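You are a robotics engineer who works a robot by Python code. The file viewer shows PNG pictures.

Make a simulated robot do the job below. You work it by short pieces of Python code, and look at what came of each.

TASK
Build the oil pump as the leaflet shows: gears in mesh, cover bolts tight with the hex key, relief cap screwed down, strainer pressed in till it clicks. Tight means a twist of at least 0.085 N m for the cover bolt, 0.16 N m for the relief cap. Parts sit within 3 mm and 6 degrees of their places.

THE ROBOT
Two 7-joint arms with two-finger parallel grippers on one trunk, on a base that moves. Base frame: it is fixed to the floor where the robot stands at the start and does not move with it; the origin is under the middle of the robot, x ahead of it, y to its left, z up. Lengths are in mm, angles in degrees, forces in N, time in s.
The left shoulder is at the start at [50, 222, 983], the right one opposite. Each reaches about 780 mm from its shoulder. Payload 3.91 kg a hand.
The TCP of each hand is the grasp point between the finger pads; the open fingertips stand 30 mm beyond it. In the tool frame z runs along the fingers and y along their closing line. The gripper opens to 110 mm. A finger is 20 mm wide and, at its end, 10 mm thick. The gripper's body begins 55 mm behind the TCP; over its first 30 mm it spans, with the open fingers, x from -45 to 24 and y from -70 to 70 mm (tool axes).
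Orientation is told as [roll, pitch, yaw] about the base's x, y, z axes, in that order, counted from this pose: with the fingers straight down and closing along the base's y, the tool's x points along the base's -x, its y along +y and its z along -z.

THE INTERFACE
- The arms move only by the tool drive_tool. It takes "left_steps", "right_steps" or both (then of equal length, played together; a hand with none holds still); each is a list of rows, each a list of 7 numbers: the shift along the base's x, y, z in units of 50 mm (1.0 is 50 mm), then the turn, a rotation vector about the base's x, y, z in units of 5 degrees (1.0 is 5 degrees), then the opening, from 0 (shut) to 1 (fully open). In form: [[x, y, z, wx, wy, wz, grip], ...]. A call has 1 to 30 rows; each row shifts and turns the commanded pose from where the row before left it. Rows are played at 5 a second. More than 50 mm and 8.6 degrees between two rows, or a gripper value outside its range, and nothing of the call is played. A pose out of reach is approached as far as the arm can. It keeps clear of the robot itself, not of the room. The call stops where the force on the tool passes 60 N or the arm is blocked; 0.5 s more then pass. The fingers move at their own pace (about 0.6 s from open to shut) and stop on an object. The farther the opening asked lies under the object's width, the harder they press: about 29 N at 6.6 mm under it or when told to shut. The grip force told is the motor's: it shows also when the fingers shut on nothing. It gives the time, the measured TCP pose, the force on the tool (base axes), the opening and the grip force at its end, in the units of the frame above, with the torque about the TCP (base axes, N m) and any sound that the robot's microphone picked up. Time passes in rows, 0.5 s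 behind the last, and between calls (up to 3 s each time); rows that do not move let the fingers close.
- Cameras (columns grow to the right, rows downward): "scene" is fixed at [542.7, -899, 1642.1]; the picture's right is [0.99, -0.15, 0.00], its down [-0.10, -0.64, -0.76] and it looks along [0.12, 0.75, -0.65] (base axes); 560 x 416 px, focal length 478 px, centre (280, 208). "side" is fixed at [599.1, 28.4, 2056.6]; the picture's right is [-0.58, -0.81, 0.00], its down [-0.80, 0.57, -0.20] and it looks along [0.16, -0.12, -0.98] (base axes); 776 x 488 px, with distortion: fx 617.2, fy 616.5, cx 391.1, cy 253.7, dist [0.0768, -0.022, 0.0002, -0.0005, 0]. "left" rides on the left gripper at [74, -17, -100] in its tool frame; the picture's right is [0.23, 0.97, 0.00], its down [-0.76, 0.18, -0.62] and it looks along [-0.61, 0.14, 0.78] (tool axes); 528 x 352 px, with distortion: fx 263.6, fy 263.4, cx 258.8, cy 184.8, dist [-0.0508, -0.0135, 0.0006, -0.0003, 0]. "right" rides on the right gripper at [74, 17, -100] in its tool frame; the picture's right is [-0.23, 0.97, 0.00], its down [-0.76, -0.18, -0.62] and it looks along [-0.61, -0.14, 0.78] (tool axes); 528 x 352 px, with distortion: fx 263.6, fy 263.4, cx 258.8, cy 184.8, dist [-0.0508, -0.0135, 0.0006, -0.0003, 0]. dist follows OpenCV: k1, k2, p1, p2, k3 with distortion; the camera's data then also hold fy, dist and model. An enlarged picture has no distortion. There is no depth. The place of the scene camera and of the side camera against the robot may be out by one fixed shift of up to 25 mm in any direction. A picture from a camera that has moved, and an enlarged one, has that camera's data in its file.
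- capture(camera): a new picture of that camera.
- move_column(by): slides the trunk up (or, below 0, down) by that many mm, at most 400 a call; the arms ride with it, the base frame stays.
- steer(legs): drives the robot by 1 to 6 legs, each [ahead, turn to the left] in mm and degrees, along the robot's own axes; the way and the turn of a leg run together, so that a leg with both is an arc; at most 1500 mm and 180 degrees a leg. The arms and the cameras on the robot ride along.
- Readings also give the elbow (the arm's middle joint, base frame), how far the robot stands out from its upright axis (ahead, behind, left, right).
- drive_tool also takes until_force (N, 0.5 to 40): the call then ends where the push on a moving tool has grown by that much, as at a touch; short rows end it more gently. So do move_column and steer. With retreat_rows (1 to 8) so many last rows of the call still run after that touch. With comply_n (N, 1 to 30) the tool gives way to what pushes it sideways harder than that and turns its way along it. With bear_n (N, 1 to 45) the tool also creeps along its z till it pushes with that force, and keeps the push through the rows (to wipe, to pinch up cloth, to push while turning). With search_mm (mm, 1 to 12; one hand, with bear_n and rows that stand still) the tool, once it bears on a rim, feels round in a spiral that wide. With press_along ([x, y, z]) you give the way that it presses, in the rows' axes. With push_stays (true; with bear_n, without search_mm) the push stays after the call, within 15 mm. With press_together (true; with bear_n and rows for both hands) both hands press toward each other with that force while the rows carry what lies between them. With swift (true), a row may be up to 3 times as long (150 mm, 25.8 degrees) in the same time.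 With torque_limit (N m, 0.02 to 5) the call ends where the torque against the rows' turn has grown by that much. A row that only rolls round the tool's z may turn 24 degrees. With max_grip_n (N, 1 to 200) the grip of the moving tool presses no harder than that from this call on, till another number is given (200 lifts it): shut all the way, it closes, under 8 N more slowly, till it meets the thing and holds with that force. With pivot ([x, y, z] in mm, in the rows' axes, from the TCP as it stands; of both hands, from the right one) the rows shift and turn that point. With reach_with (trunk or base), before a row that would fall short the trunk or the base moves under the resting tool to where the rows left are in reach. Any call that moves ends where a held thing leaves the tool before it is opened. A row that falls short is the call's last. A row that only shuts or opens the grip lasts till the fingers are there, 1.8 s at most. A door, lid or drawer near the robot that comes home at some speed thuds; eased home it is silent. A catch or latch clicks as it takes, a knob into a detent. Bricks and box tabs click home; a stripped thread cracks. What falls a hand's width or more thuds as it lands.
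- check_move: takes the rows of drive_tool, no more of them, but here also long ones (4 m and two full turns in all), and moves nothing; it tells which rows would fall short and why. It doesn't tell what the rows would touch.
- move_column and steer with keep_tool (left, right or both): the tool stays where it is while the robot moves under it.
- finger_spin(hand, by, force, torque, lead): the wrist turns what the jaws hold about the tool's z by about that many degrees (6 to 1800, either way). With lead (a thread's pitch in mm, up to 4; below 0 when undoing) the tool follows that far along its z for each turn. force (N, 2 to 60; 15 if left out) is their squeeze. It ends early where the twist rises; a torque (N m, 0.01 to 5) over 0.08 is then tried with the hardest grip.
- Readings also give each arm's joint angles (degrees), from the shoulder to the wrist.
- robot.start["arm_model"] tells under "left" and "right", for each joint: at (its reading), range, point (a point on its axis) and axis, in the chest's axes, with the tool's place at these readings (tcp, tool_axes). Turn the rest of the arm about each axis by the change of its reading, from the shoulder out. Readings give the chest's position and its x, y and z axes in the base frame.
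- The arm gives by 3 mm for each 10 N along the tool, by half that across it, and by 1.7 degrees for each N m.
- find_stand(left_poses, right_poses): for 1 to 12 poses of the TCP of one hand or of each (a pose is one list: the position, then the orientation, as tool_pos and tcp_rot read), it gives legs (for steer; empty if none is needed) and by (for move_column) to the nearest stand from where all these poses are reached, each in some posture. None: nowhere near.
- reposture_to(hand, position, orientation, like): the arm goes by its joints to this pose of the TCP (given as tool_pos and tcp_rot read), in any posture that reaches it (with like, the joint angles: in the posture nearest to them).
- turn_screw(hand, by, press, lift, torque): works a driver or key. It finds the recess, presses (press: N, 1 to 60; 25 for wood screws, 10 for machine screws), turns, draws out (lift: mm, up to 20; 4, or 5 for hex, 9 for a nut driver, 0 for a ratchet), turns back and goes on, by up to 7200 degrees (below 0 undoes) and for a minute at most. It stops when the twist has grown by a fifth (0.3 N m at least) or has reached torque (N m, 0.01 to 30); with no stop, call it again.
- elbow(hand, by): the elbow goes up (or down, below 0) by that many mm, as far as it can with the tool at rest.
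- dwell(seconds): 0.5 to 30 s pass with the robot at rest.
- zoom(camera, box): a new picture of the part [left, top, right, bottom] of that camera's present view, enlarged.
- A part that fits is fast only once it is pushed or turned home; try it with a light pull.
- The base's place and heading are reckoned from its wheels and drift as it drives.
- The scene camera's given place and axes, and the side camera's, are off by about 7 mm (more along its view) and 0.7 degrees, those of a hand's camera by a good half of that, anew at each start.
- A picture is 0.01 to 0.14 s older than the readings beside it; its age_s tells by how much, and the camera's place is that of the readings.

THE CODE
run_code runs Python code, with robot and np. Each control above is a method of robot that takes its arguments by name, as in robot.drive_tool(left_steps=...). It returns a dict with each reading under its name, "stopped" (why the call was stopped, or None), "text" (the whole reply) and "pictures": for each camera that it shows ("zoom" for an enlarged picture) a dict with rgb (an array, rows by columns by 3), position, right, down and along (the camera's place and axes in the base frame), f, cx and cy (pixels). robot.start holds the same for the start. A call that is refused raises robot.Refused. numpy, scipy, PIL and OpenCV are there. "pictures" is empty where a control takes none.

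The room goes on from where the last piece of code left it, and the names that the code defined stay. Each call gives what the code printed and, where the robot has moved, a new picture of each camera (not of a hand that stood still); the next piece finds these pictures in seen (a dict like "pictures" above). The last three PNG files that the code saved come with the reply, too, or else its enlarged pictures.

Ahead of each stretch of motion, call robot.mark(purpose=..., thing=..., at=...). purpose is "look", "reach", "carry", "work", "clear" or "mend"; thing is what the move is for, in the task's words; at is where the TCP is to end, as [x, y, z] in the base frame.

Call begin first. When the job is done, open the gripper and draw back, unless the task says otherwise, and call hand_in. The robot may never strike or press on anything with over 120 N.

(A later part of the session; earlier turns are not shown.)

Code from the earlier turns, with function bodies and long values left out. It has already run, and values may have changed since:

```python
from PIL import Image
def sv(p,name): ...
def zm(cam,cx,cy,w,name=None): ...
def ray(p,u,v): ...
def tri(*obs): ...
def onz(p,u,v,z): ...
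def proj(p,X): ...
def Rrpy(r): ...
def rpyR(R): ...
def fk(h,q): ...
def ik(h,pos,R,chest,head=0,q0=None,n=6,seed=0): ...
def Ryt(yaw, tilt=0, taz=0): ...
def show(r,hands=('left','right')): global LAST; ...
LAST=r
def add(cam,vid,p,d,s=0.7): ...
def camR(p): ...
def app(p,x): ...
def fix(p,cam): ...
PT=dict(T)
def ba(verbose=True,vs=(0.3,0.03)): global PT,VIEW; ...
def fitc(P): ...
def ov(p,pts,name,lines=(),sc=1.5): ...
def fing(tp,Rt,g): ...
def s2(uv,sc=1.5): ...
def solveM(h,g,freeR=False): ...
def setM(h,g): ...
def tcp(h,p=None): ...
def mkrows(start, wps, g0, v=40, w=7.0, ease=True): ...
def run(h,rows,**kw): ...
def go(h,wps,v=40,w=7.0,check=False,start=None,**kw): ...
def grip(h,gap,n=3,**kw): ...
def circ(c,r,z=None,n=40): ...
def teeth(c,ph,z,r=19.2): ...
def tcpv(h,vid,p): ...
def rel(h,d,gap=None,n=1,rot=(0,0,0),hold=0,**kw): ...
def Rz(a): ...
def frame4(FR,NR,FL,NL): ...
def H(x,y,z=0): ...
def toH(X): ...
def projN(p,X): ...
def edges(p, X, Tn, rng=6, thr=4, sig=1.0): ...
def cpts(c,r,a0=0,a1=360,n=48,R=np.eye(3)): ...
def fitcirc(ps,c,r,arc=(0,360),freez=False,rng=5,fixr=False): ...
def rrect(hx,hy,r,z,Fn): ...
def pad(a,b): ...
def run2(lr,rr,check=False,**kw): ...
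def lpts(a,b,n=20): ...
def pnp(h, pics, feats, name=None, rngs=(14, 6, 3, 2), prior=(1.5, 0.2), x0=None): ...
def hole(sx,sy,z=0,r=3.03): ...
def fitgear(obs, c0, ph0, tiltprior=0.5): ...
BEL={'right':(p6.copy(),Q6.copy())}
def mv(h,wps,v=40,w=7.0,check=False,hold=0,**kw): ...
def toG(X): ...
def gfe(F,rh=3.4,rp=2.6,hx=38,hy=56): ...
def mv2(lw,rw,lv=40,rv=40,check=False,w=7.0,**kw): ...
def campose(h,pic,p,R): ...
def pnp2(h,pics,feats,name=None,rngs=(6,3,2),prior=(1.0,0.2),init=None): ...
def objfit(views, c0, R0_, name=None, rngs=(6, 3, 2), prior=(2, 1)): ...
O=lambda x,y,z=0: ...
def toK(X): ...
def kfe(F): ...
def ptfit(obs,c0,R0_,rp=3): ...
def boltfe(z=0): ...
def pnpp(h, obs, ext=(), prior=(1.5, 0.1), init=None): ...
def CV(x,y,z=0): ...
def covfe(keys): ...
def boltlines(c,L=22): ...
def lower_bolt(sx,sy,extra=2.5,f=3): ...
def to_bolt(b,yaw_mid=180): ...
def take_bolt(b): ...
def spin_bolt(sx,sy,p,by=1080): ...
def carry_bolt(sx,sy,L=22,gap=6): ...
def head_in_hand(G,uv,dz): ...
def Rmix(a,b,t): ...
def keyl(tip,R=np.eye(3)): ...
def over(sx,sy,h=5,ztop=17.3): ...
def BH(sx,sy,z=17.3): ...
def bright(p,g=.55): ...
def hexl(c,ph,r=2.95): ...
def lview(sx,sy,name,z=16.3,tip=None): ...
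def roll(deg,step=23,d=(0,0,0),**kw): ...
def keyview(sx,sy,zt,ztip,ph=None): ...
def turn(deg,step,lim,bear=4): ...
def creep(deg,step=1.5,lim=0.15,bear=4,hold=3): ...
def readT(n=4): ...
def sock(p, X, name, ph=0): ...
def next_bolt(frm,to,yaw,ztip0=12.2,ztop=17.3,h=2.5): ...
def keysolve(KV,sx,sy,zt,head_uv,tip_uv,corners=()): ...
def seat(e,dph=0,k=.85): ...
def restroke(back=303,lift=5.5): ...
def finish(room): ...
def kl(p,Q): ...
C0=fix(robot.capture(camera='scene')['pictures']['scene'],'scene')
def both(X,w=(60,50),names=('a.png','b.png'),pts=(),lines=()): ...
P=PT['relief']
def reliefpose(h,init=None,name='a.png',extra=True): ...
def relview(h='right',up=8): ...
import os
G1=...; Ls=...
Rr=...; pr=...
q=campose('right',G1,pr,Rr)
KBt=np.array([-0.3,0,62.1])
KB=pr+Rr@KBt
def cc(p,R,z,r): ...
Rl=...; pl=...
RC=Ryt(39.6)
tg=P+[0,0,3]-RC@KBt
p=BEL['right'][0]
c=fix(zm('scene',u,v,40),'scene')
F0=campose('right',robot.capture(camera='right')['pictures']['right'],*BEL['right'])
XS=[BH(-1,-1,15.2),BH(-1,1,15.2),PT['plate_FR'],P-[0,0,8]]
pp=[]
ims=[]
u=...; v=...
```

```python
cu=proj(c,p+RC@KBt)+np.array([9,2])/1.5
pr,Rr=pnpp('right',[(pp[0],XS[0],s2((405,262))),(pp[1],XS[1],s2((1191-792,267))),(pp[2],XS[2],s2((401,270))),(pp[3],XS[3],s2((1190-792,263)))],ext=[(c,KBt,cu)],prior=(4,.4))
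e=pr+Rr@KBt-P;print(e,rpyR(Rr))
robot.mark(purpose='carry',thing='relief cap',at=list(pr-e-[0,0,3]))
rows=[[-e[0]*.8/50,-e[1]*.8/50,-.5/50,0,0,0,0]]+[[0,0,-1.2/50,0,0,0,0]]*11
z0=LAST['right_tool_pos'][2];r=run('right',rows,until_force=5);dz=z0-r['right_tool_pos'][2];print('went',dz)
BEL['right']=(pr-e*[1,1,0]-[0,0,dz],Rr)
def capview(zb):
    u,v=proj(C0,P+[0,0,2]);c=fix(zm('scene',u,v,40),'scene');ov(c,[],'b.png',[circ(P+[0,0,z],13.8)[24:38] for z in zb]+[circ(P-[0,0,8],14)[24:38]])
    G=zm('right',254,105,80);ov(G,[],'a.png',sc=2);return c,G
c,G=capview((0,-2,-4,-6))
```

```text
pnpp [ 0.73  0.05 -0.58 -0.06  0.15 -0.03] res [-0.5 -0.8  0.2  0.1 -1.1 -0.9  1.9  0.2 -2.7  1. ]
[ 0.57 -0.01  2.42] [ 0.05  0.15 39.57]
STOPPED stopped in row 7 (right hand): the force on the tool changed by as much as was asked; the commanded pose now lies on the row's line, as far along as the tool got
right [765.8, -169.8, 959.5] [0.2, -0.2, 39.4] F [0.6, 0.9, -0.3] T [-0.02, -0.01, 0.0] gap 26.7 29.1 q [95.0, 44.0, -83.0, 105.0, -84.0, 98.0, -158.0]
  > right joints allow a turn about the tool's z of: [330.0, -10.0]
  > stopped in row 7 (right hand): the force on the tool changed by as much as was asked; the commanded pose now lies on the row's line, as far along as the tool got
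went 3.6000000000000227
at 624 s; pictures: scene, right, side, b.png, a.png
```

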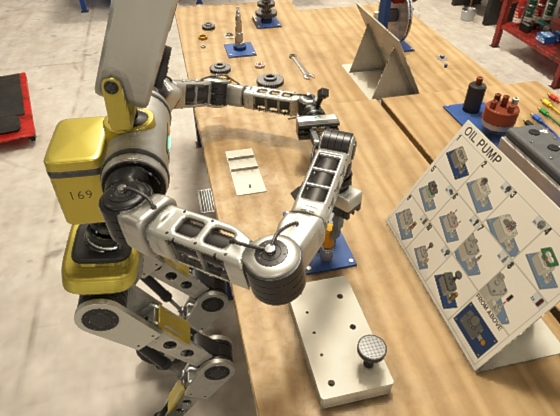

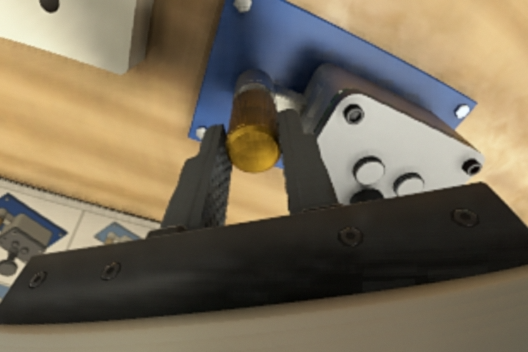

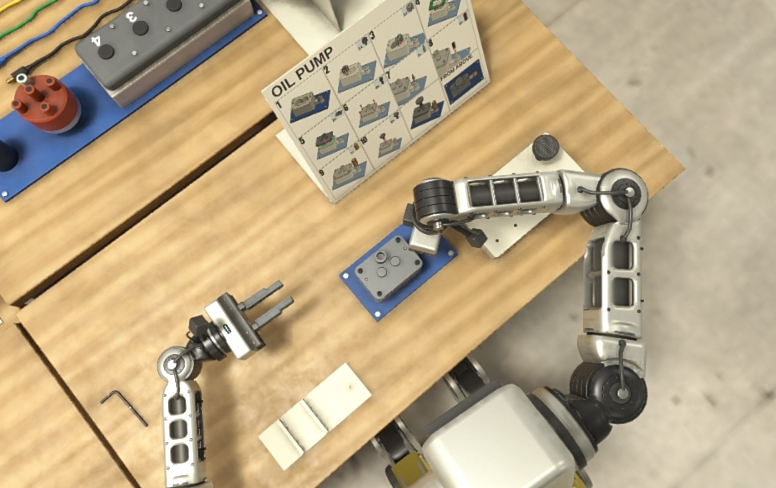

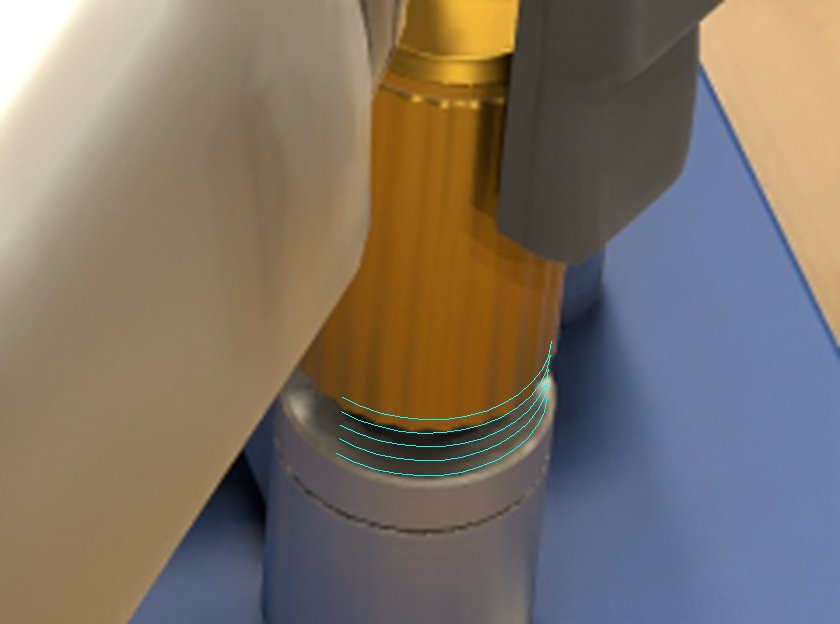

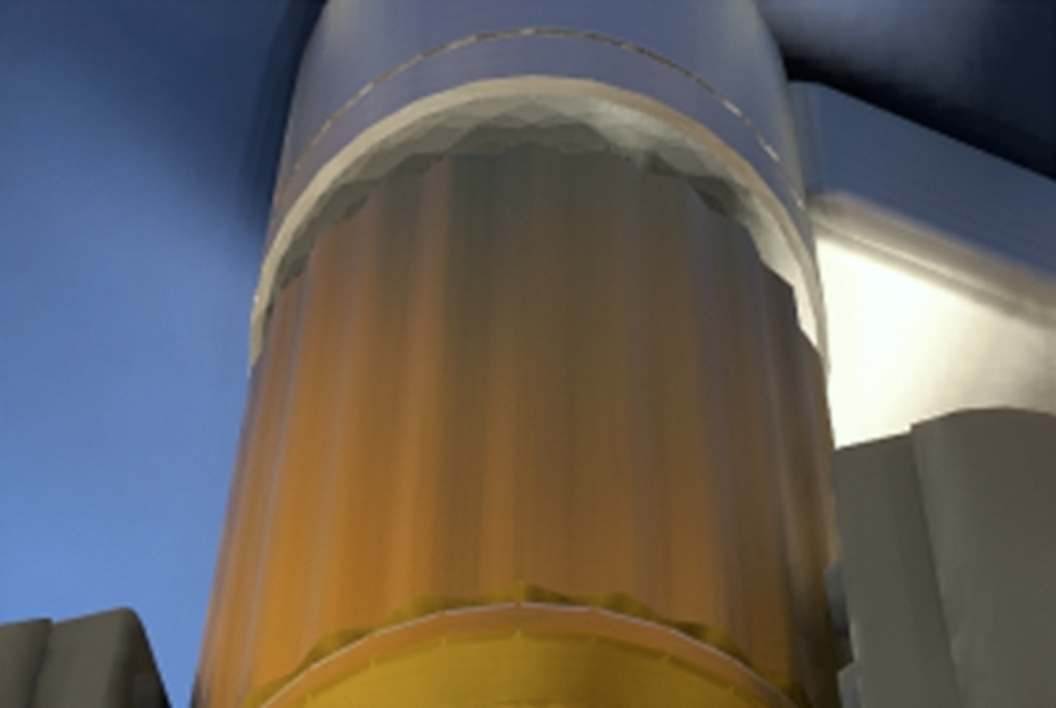

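```python
robot.mark(purpose='work',thing='relief cap',at=list(BEL['right'][0]-[0,0,2]))
r=turn(312,12,0.12,bear=5)
c,G=capview((0,-2,-4,-6))
```

```text
right [763.7, -168.7, 958.0] [0.2, -0.5, 87.8] F [0.4, 1.4, 5.1] T [-0.03, 0.12, 0.05] gap 26.7 29.0 q [96.0, 44.0, -86.0, 105.0, -83.0, 97.0, 154.0]
  > right joints allow a turn about the tool's z of: [20.0, -320.0]
   turned 311.6
at 630 s; pictures: scene, right, side, b.png, a.png
```

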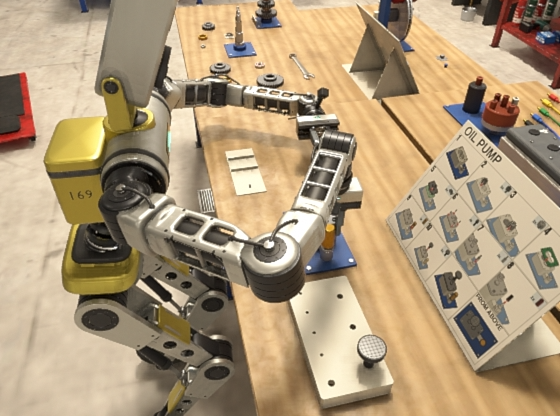

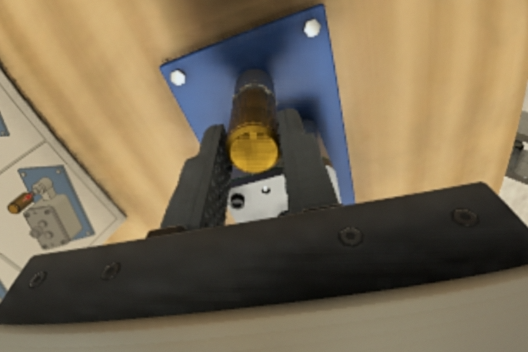

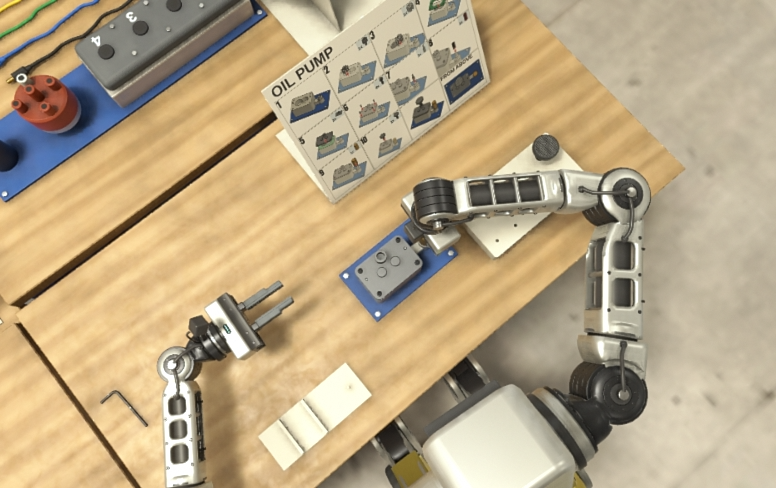

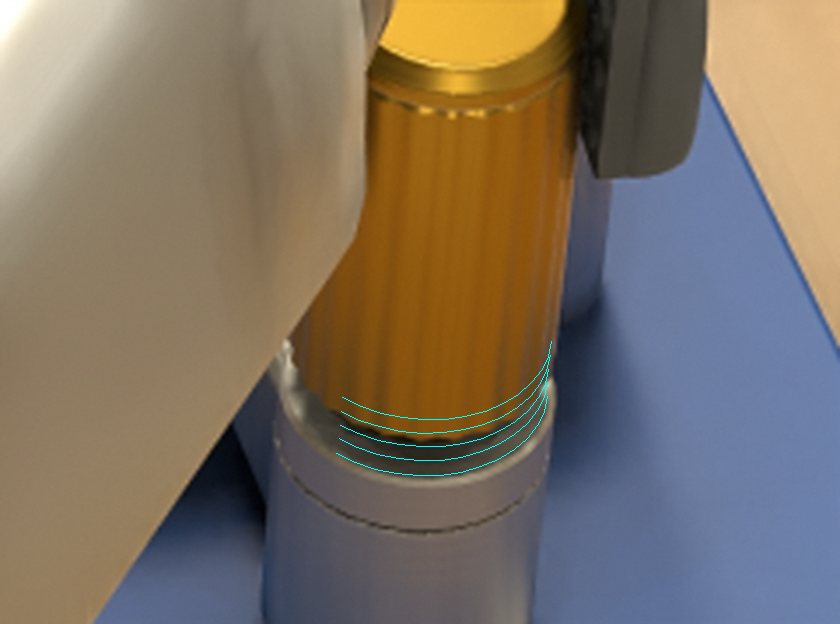

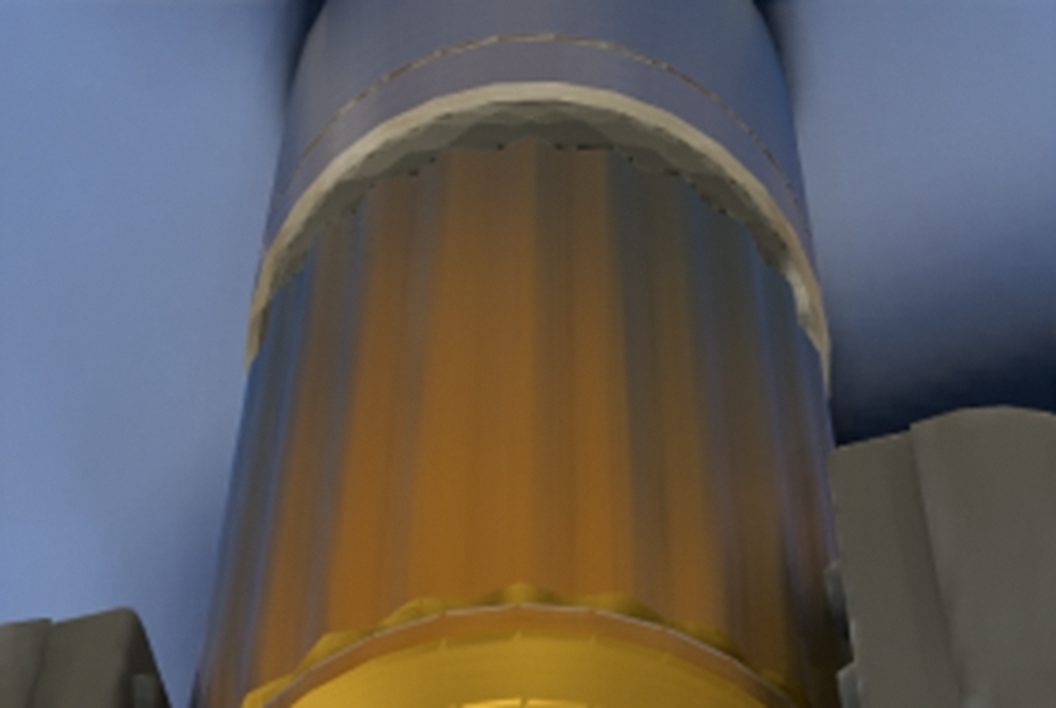

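```python
def capstroke(back=322,up=1.5,deg=324,step=12,lim=0.12):
    g=36/110;n=int(np.ceil(back/23.5))
    rows=[[0,0,up/50,0,0,0,g],[0,0,0,0,0,0,g]]+[[0,0,0,0,0,back/n/5,g]]*n+[[0,0,0,0,0,0,g],[0,0,0,0,0,0,0]]
    r=run('right',rows)
    if r['stopped']: return r
    if r['right_grasp_force']<20: r=grip('right',0,n=1)
    return turn(deg,step,lim,bear=4)
r=capstroke(up=3)
c,G=capview((0,-2,-4,-6))
```

```text
right [763.1, -170.6, 959.7] [0.3, -0.2, 49.5] F [-1.7, 1.2, 0.1] T [-0.01, -0.01, 0.05] gap 26.1 29.3 q [91.0, 43.0, -78.0, 105.0, -86.0, 102.0, -168.0]
  > right joints allow a turn about the tool's z of: [340.0, 0.0]
right [764.2, -170.0, 958.3] [0.2, -0.2, 85.9] F [-1.9, 0.2, 3.4] T [-0.03, -0.1, 0.04] gap 25.8 28.6 q [91.0, 43.0, -78.0, 104.0, -86.0, 101.0, 156.0]
  > right joints allow a turn about the tool's z of: [10.0, -320.0]
   turned 323.6
at 640 s; pictures: scene, side, b.png, a.png
```

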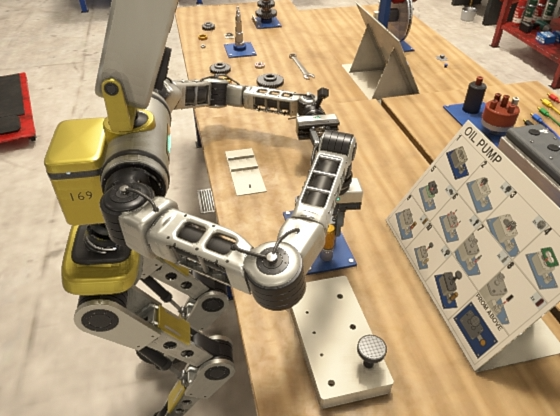

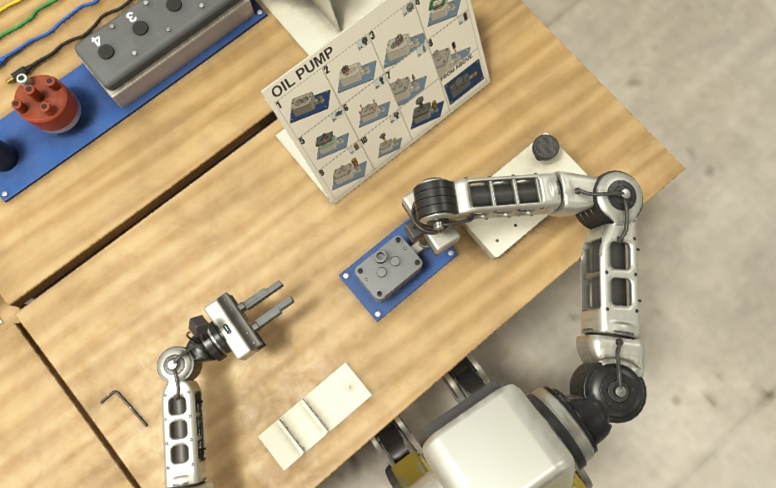

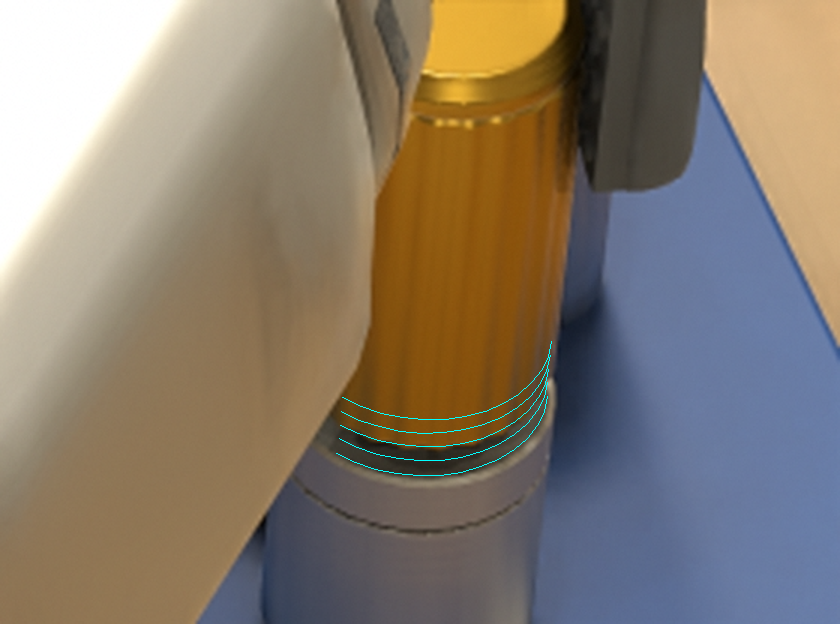

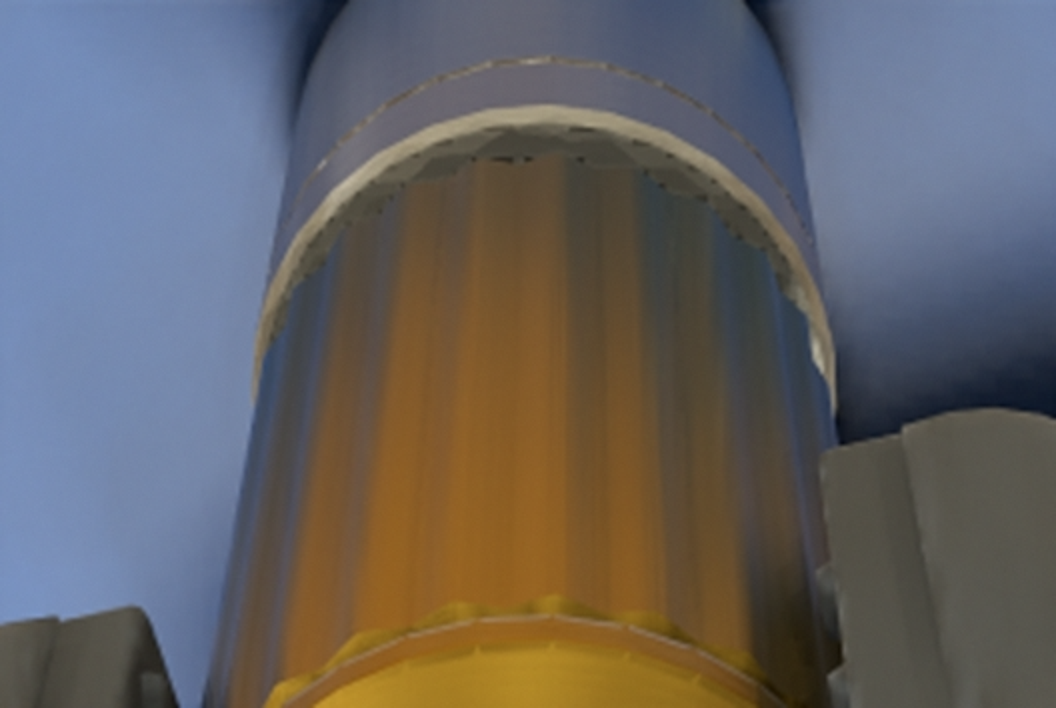

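```python
def capstroke(back=322,up=1.5,deg=324,step=12,lim=0.12,d=(0,0)):
    g=36/110;n=int(np.ceil(back/23.5))
    rows=[[d[0]/50,d[1]/50,up/50,0,0,0,g],[0,0,0,0,0,0,g]]+[[0,0,0,0,0,back/n/5,g]]*n+[[0,0,0,0,0,0,g],[0,0,0,0,0,0,0]]
    r=run('right',rows)
    if r['stopped']: return r
    if r['right_grasp_force']<20: r=grip('right',0,n=1)
    return turn(deg,step,lim,bear=4)
r=capstroke(up=1.5,d=(-0.3,0.6))
c,G=capview((0,-2,-4,-6))
```

```text
right [764.0, -169.5, 955.5] [0.3, -0.3, 47.9] F [-0.1, -0.3, -0.1] T [0.01, 0.0, 0.0] gap 26.4 28.9 q [88.0, 43.0, -74.0, 105.0, -88.0, 104.0, -166.0]
  > right joints allow a turn about the tool's z of: [340.0, 0.0]
right [764.0, -170.9, 954.8] [0.1, -0.1, 83.7] F [2.8, -0.9, 4.0] T [-0.03, 0.05, -0.01] gap 26.3 29.3 q [87.0, 42.0, -74.0, 105.0, -88.0, 104.0, 159.0]
  > right joints allow a turn about the tool's z of: [10.0, -330.0]
   turned 324.2
at 650 s; pictures: scene, side, b.png, a.png
```

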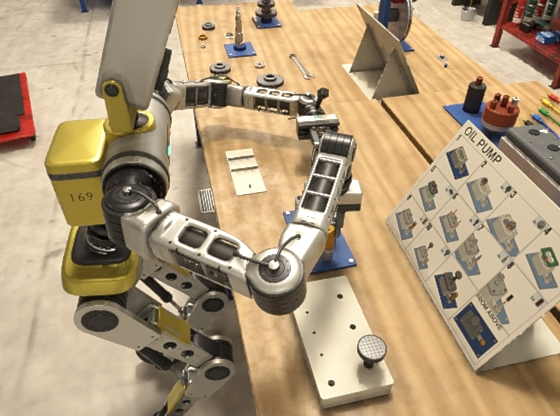

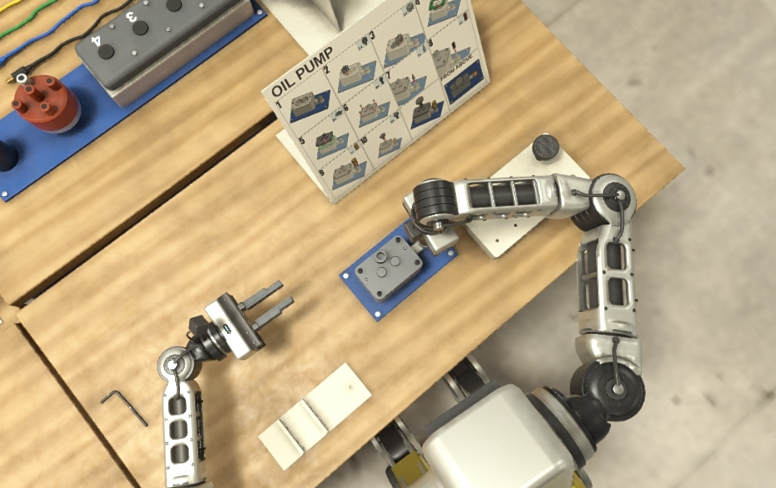

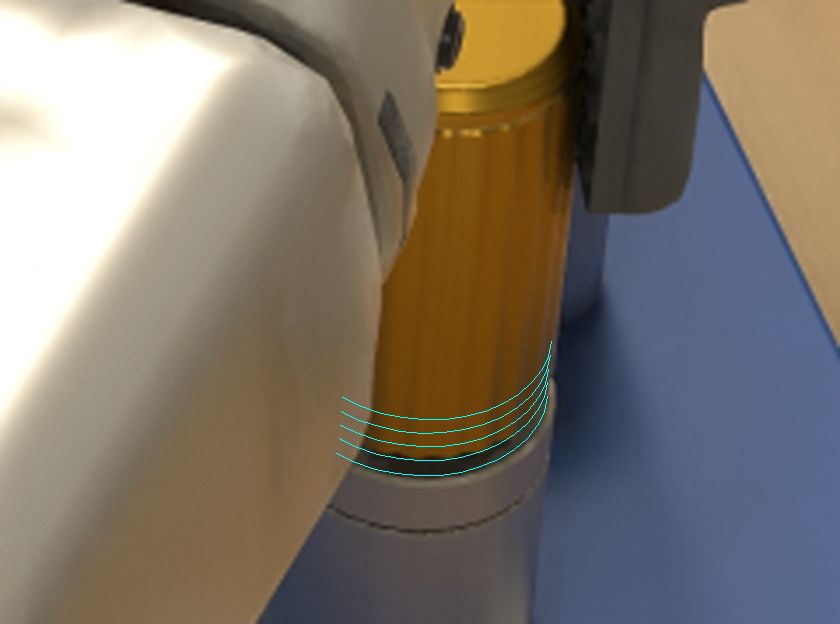

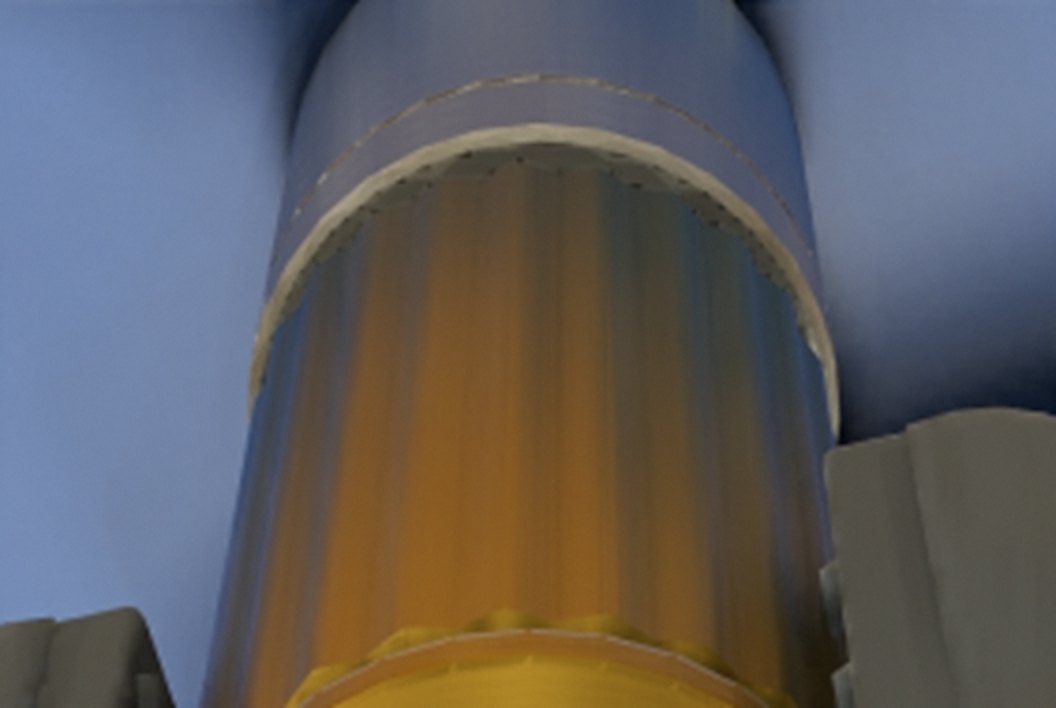

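```python
r=capstroke(up=4,deg=319,step=11,lim=0.10)
c,G=capview((0,-2,-4,-6))
```

```text
right [764.8, -169.3, 957.4] [0.7, -0.4, 45.8] F [-0.2, -0.1, -0.6] T [0.02, 0.0, 0.0] gap 26.6 28.6 q [87.0, 43.0, -74.0, 105.0, -88.0, 104.0, -164.0]
  > right joints allow a turn about the tool's z of: [330.0, 0.0]
right [764.8, -169.3, 957.6] [0.2, -0.2, 86.7] F [0.6, -0.6, 3.8] T [0.01, 0.07, 0.04] gap 26.6 29.2 q [86.0, 42.0, -73.0, 104.0, -89.0, 105.0, 156.0]
  > right joints allow a turn about the tool's z of: [10.0, -320.0]
   turned 319.1
at 660 s; pictures: scene, right, side, b.png, a.png
```

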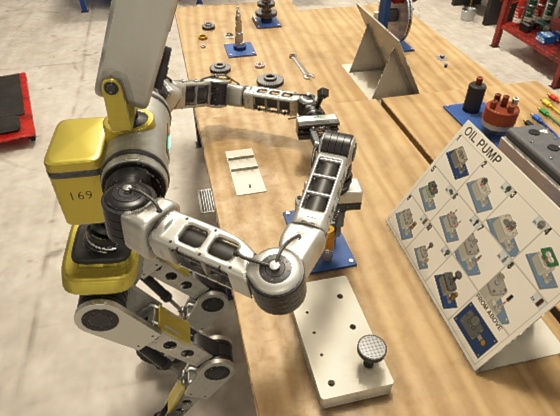

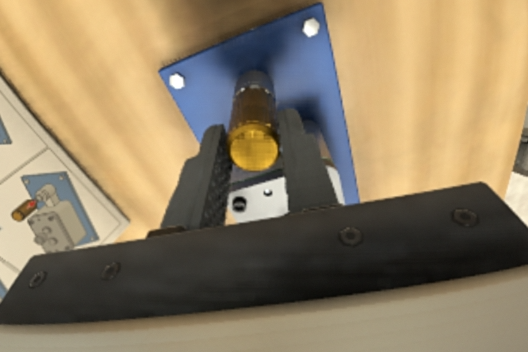

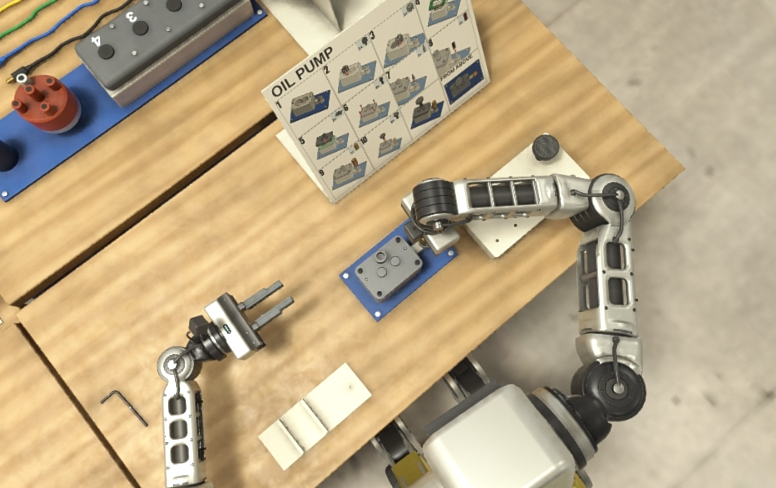

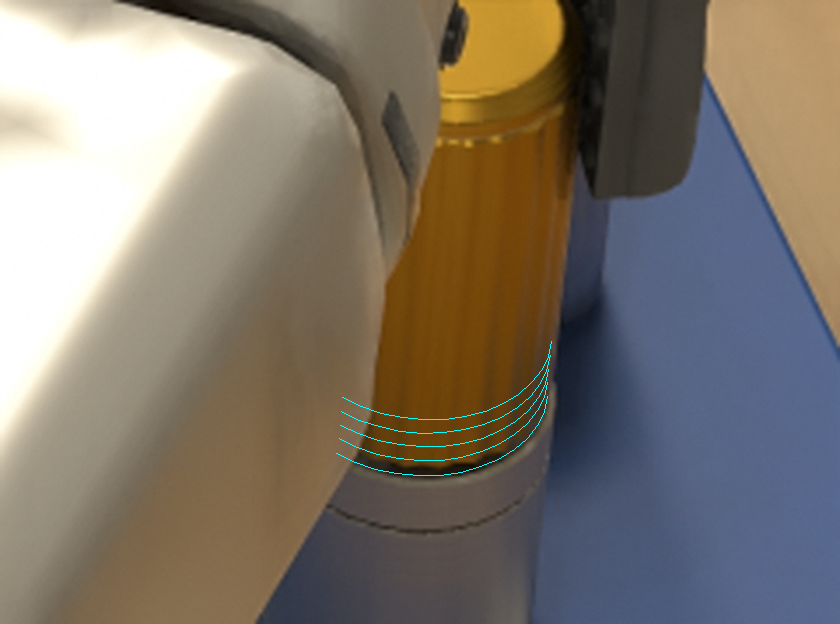

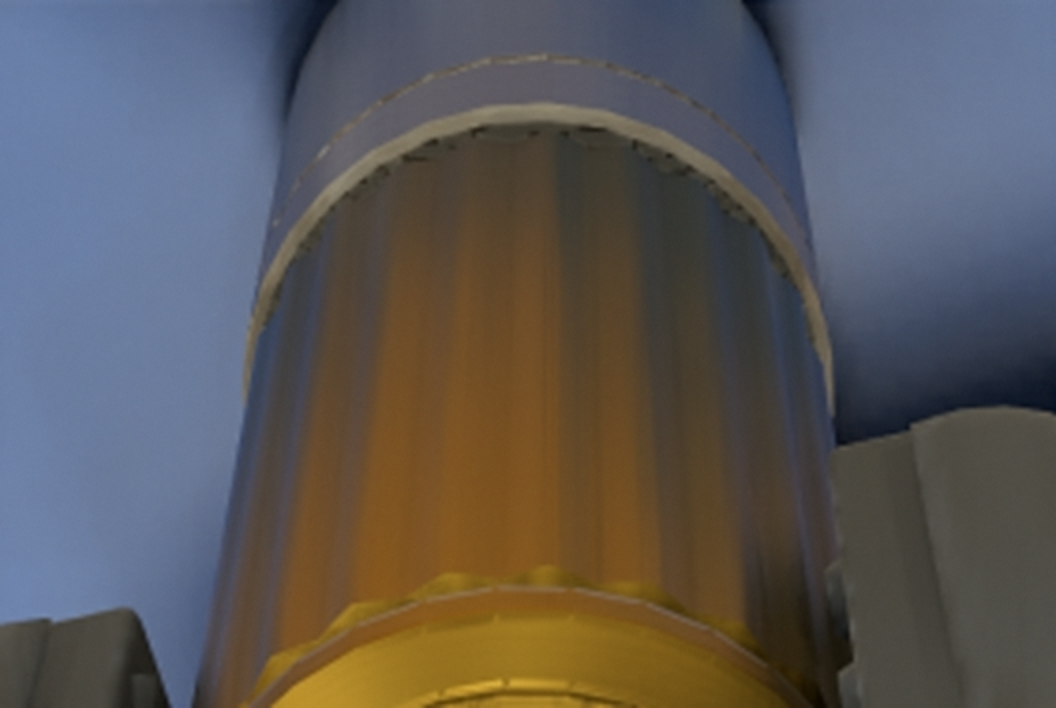

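```python
r=capstroke(back=305,up=1.5,deg=210,step=7,lim=0.10)
c,G=capview((0,-2,-4,-6))
```

```text
right [763.7, -169.7, 955.1] [0.7, -0.4, 31.7] F [-0.6, 0.3, 1.2] T [0.03, -0.02, 0.03] gap 26.6 29.0 q [88.0, 43.0, -75.0, 105.0, -88.0, 103.0, -150.0]
  > right joints allow a turn about the tool's z of: [320.0, -20.0]
STOPPED stopped in row 23 (right hand): the torque grew by the amount asked; the commanded pose is now the measured one
right [764.1, -169.6, 954.4] [0.3, -0.3, -113.9] F [-0.2, -0.1, 0.6] T [0.08, 0.05, -0.09] gap 26.0 29.7 q [87.0, 42.0, -75.0, 105.0, -89.0, 104.0, -4.0]
  > right joints allow a turn about the tool's z of: [170.0, -160.0]
  > stopped in row 23 (right hand): the torque grew by the amount asked; the commanded pose is now the measured one
   turned 145.6
at 669 s; pictures: scene, right, side, b.png, a.png
```

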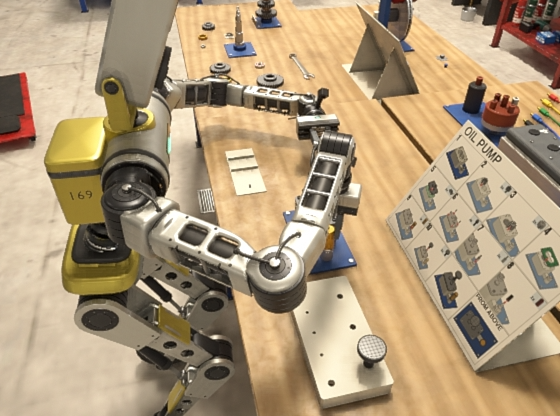

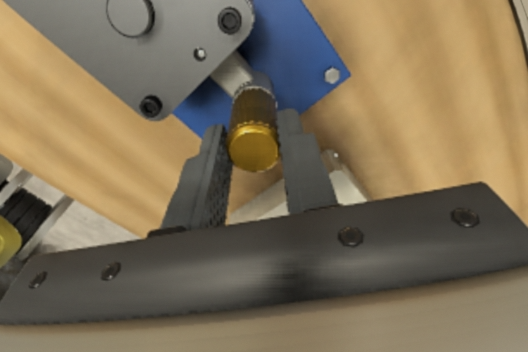

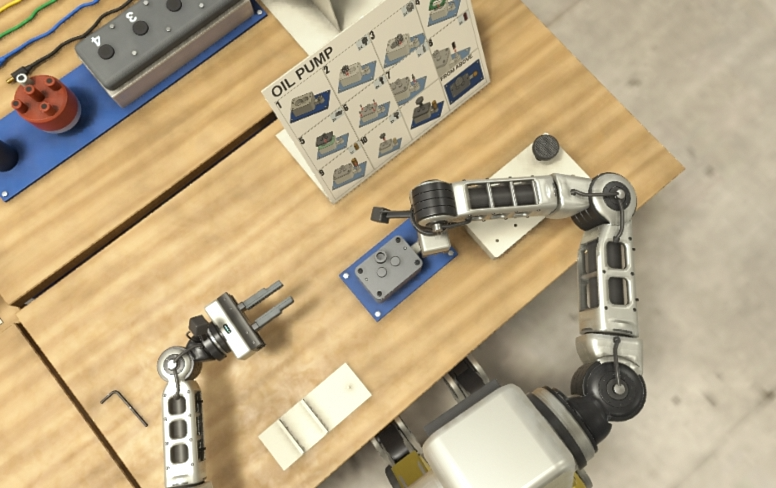

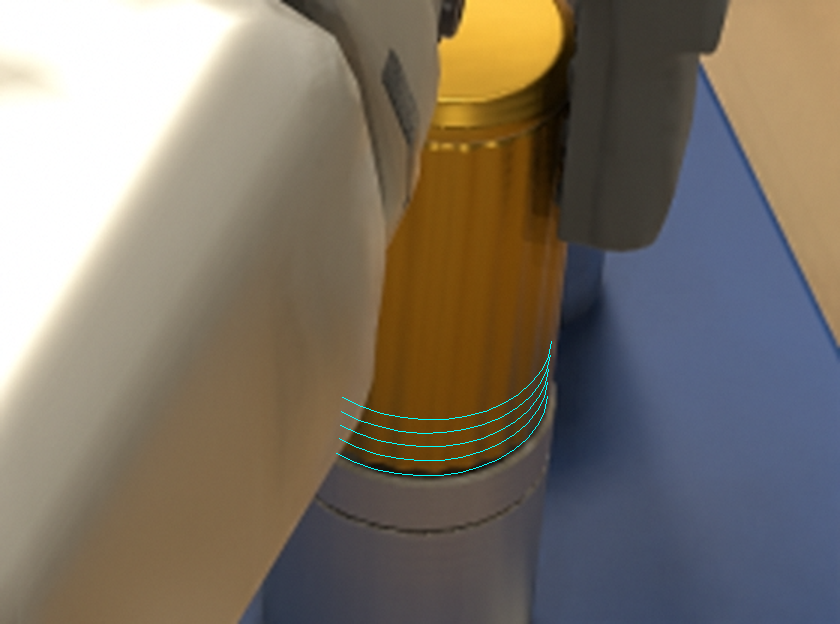

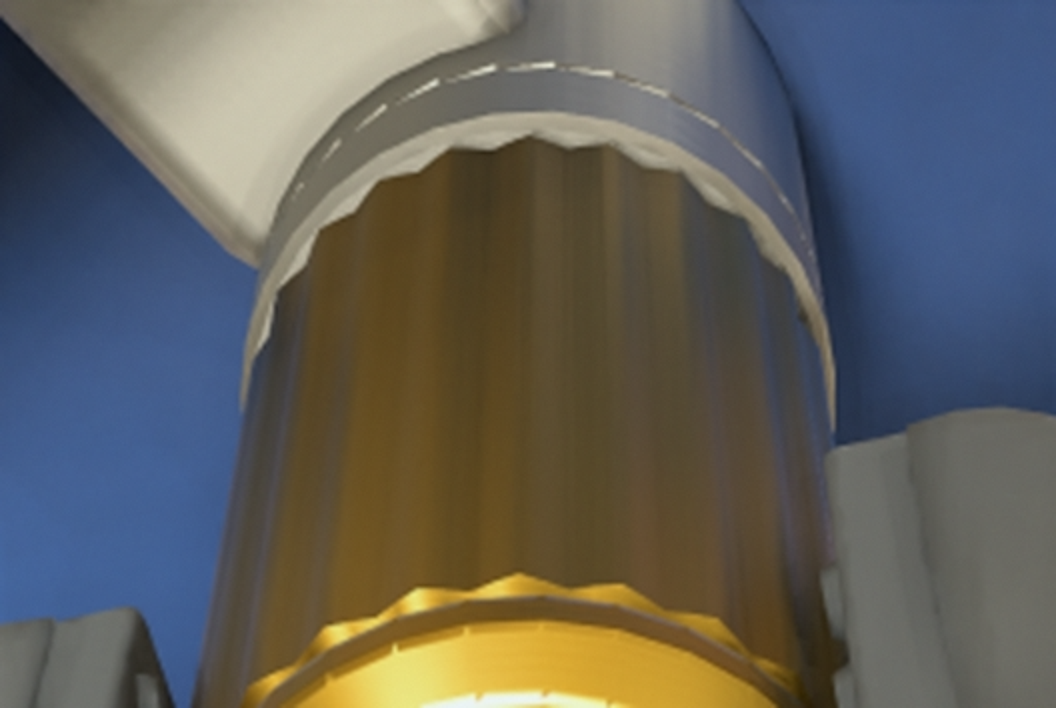

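```python
r=creep(20,1,lim=0.24,hold=1);readT(2)
```

```text
STOPPED stopped in row 3 (right hand): the torque grew by the amount asked; the commanded pose is now the measured one
right [764.1, -169.7, 954.4] [0.2, -0.2, -115.7] F [0.1, -0.1, -0.2] T [-0.01, 0.0, -0.01] gap 26.2 28.8 q [87.0, 42.0, -74.0, 105.0, -89.0, 104.0, -2.0]
  > right joints allow a turn about the tool's z of: [170.0, -170.0]
  > stopped in row 3 (right hand): the torque grew by the amount asked; the commanded pose is now the measured one
   turned 1.8
   Tz [-0.01, -0.01, -0.01] mean -0.01
at 671 s; pictures: scene, side
```

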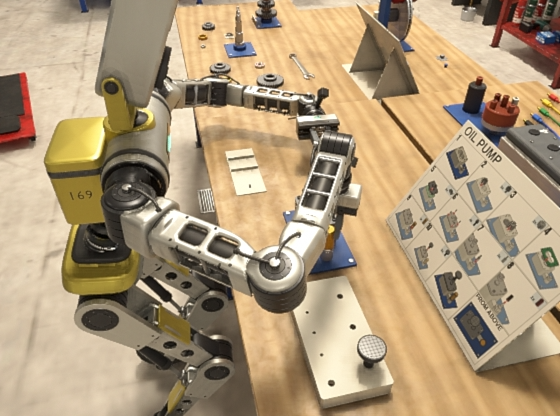

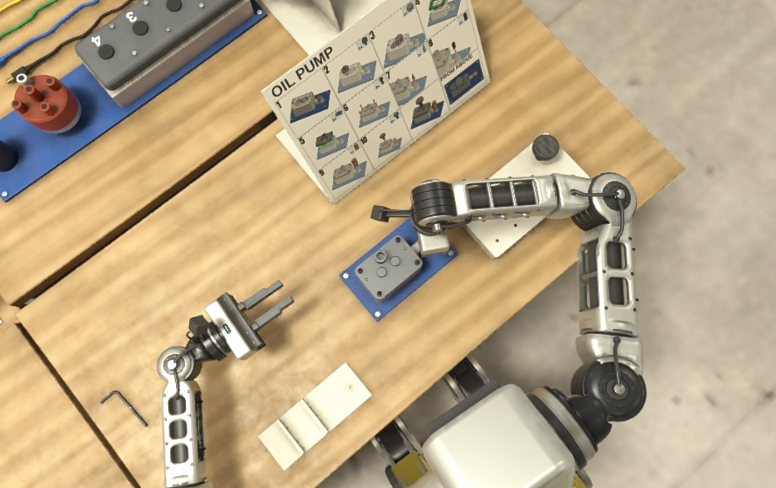

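```python
r=creep(20,1,lim=0.24,hold=1);readT(1)
```

```text
STOPPED stopped in row 3 (right hand): the torque grew by the amount asked; the commanded pose is now the measured one
right [764.1, -169.7, 954.3] [0.2, -0.3, -116.7] F [-0.4, 0.6, 0.7] T [0.0, 0.01, -0.06] gap 26.2 29.0 q [87.0, 42.0, -74.0, 105.0, -89.0, 104.0, -1.0]
  > right joints allow a turn about the tool's z of: [170.0, -170.0]
  > stopped in row 3 (right hand): the torque grew by the amount asked; the commanded pose is now the measured one
   turned 1.0
   Tz [-0.06, 0.0] mean -0.03
at 673 s; pictures: scene, side
```

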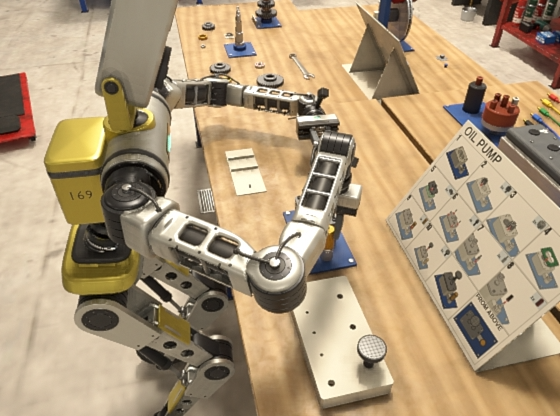

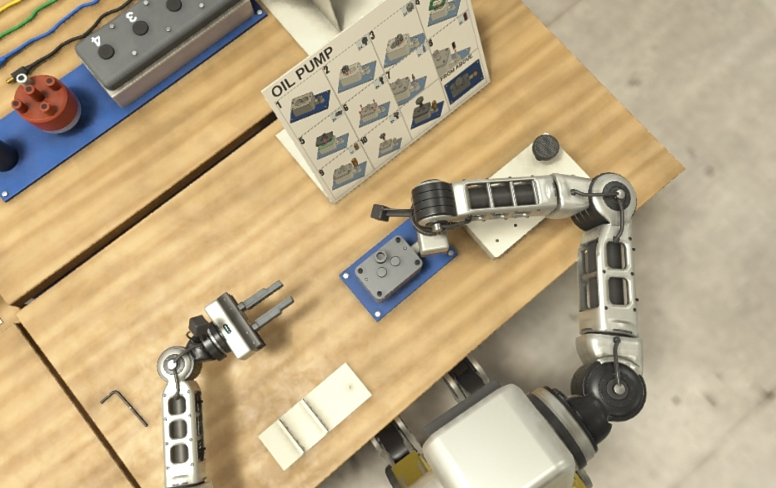

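```python
r=run('right',[[0,0,0,0,0,-0.4/5,0]]*2+[[0,0,0,0,0,0,0]]*2,torque_limit=0.38);readT(1)
```

```text
right [764.1, -169.7, 954.3] [0.2, -0.3, -116.7] F [0.4, 0.3, 0.7] T [0.0, 0.01, 0.26] gap 26.2 29.5 q [89.0, 43.0, -78.0, 105.0, -88.0, 102.0, -1.0]
  > right joints allow a turn about the tool's z of: [170.0, -170.0]
   Tz [0.26, 0.23] mean 0.245
at 675 s; pictures: scene, side
```

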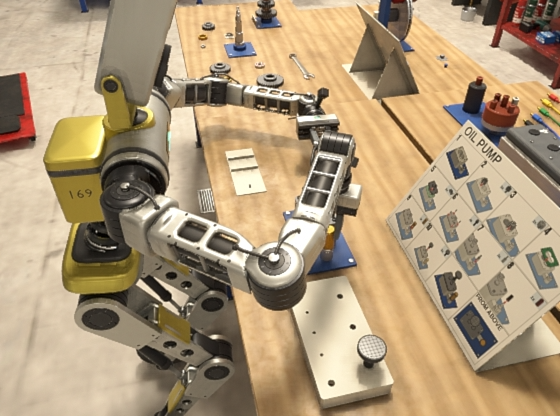

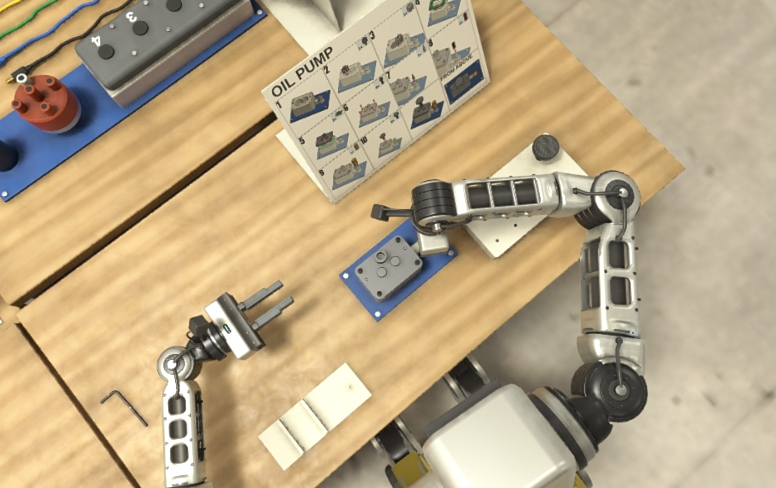

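```python
T=PT['strainer']
STv=both(T-[0,0,20],w=(70,75),pts=[T],lines=[circ(T,27),circ(T,7,878.7)])
F0=campose('left',robot.capture(camera='left')['pictures']['left'],*BEL['left']);u,v=proj(F0,T-[0,0,25]);Lt=zm('left',u,v,50)
ov(campose('left',Lt,*BEL['left']),[T-[0,0,z] for z in (0,10,20,30,40,53.3)],'c.png',[circ(T,27)],sc=2)
```

```text
at 675 s; pictures: a.png, b.png, c.png
```

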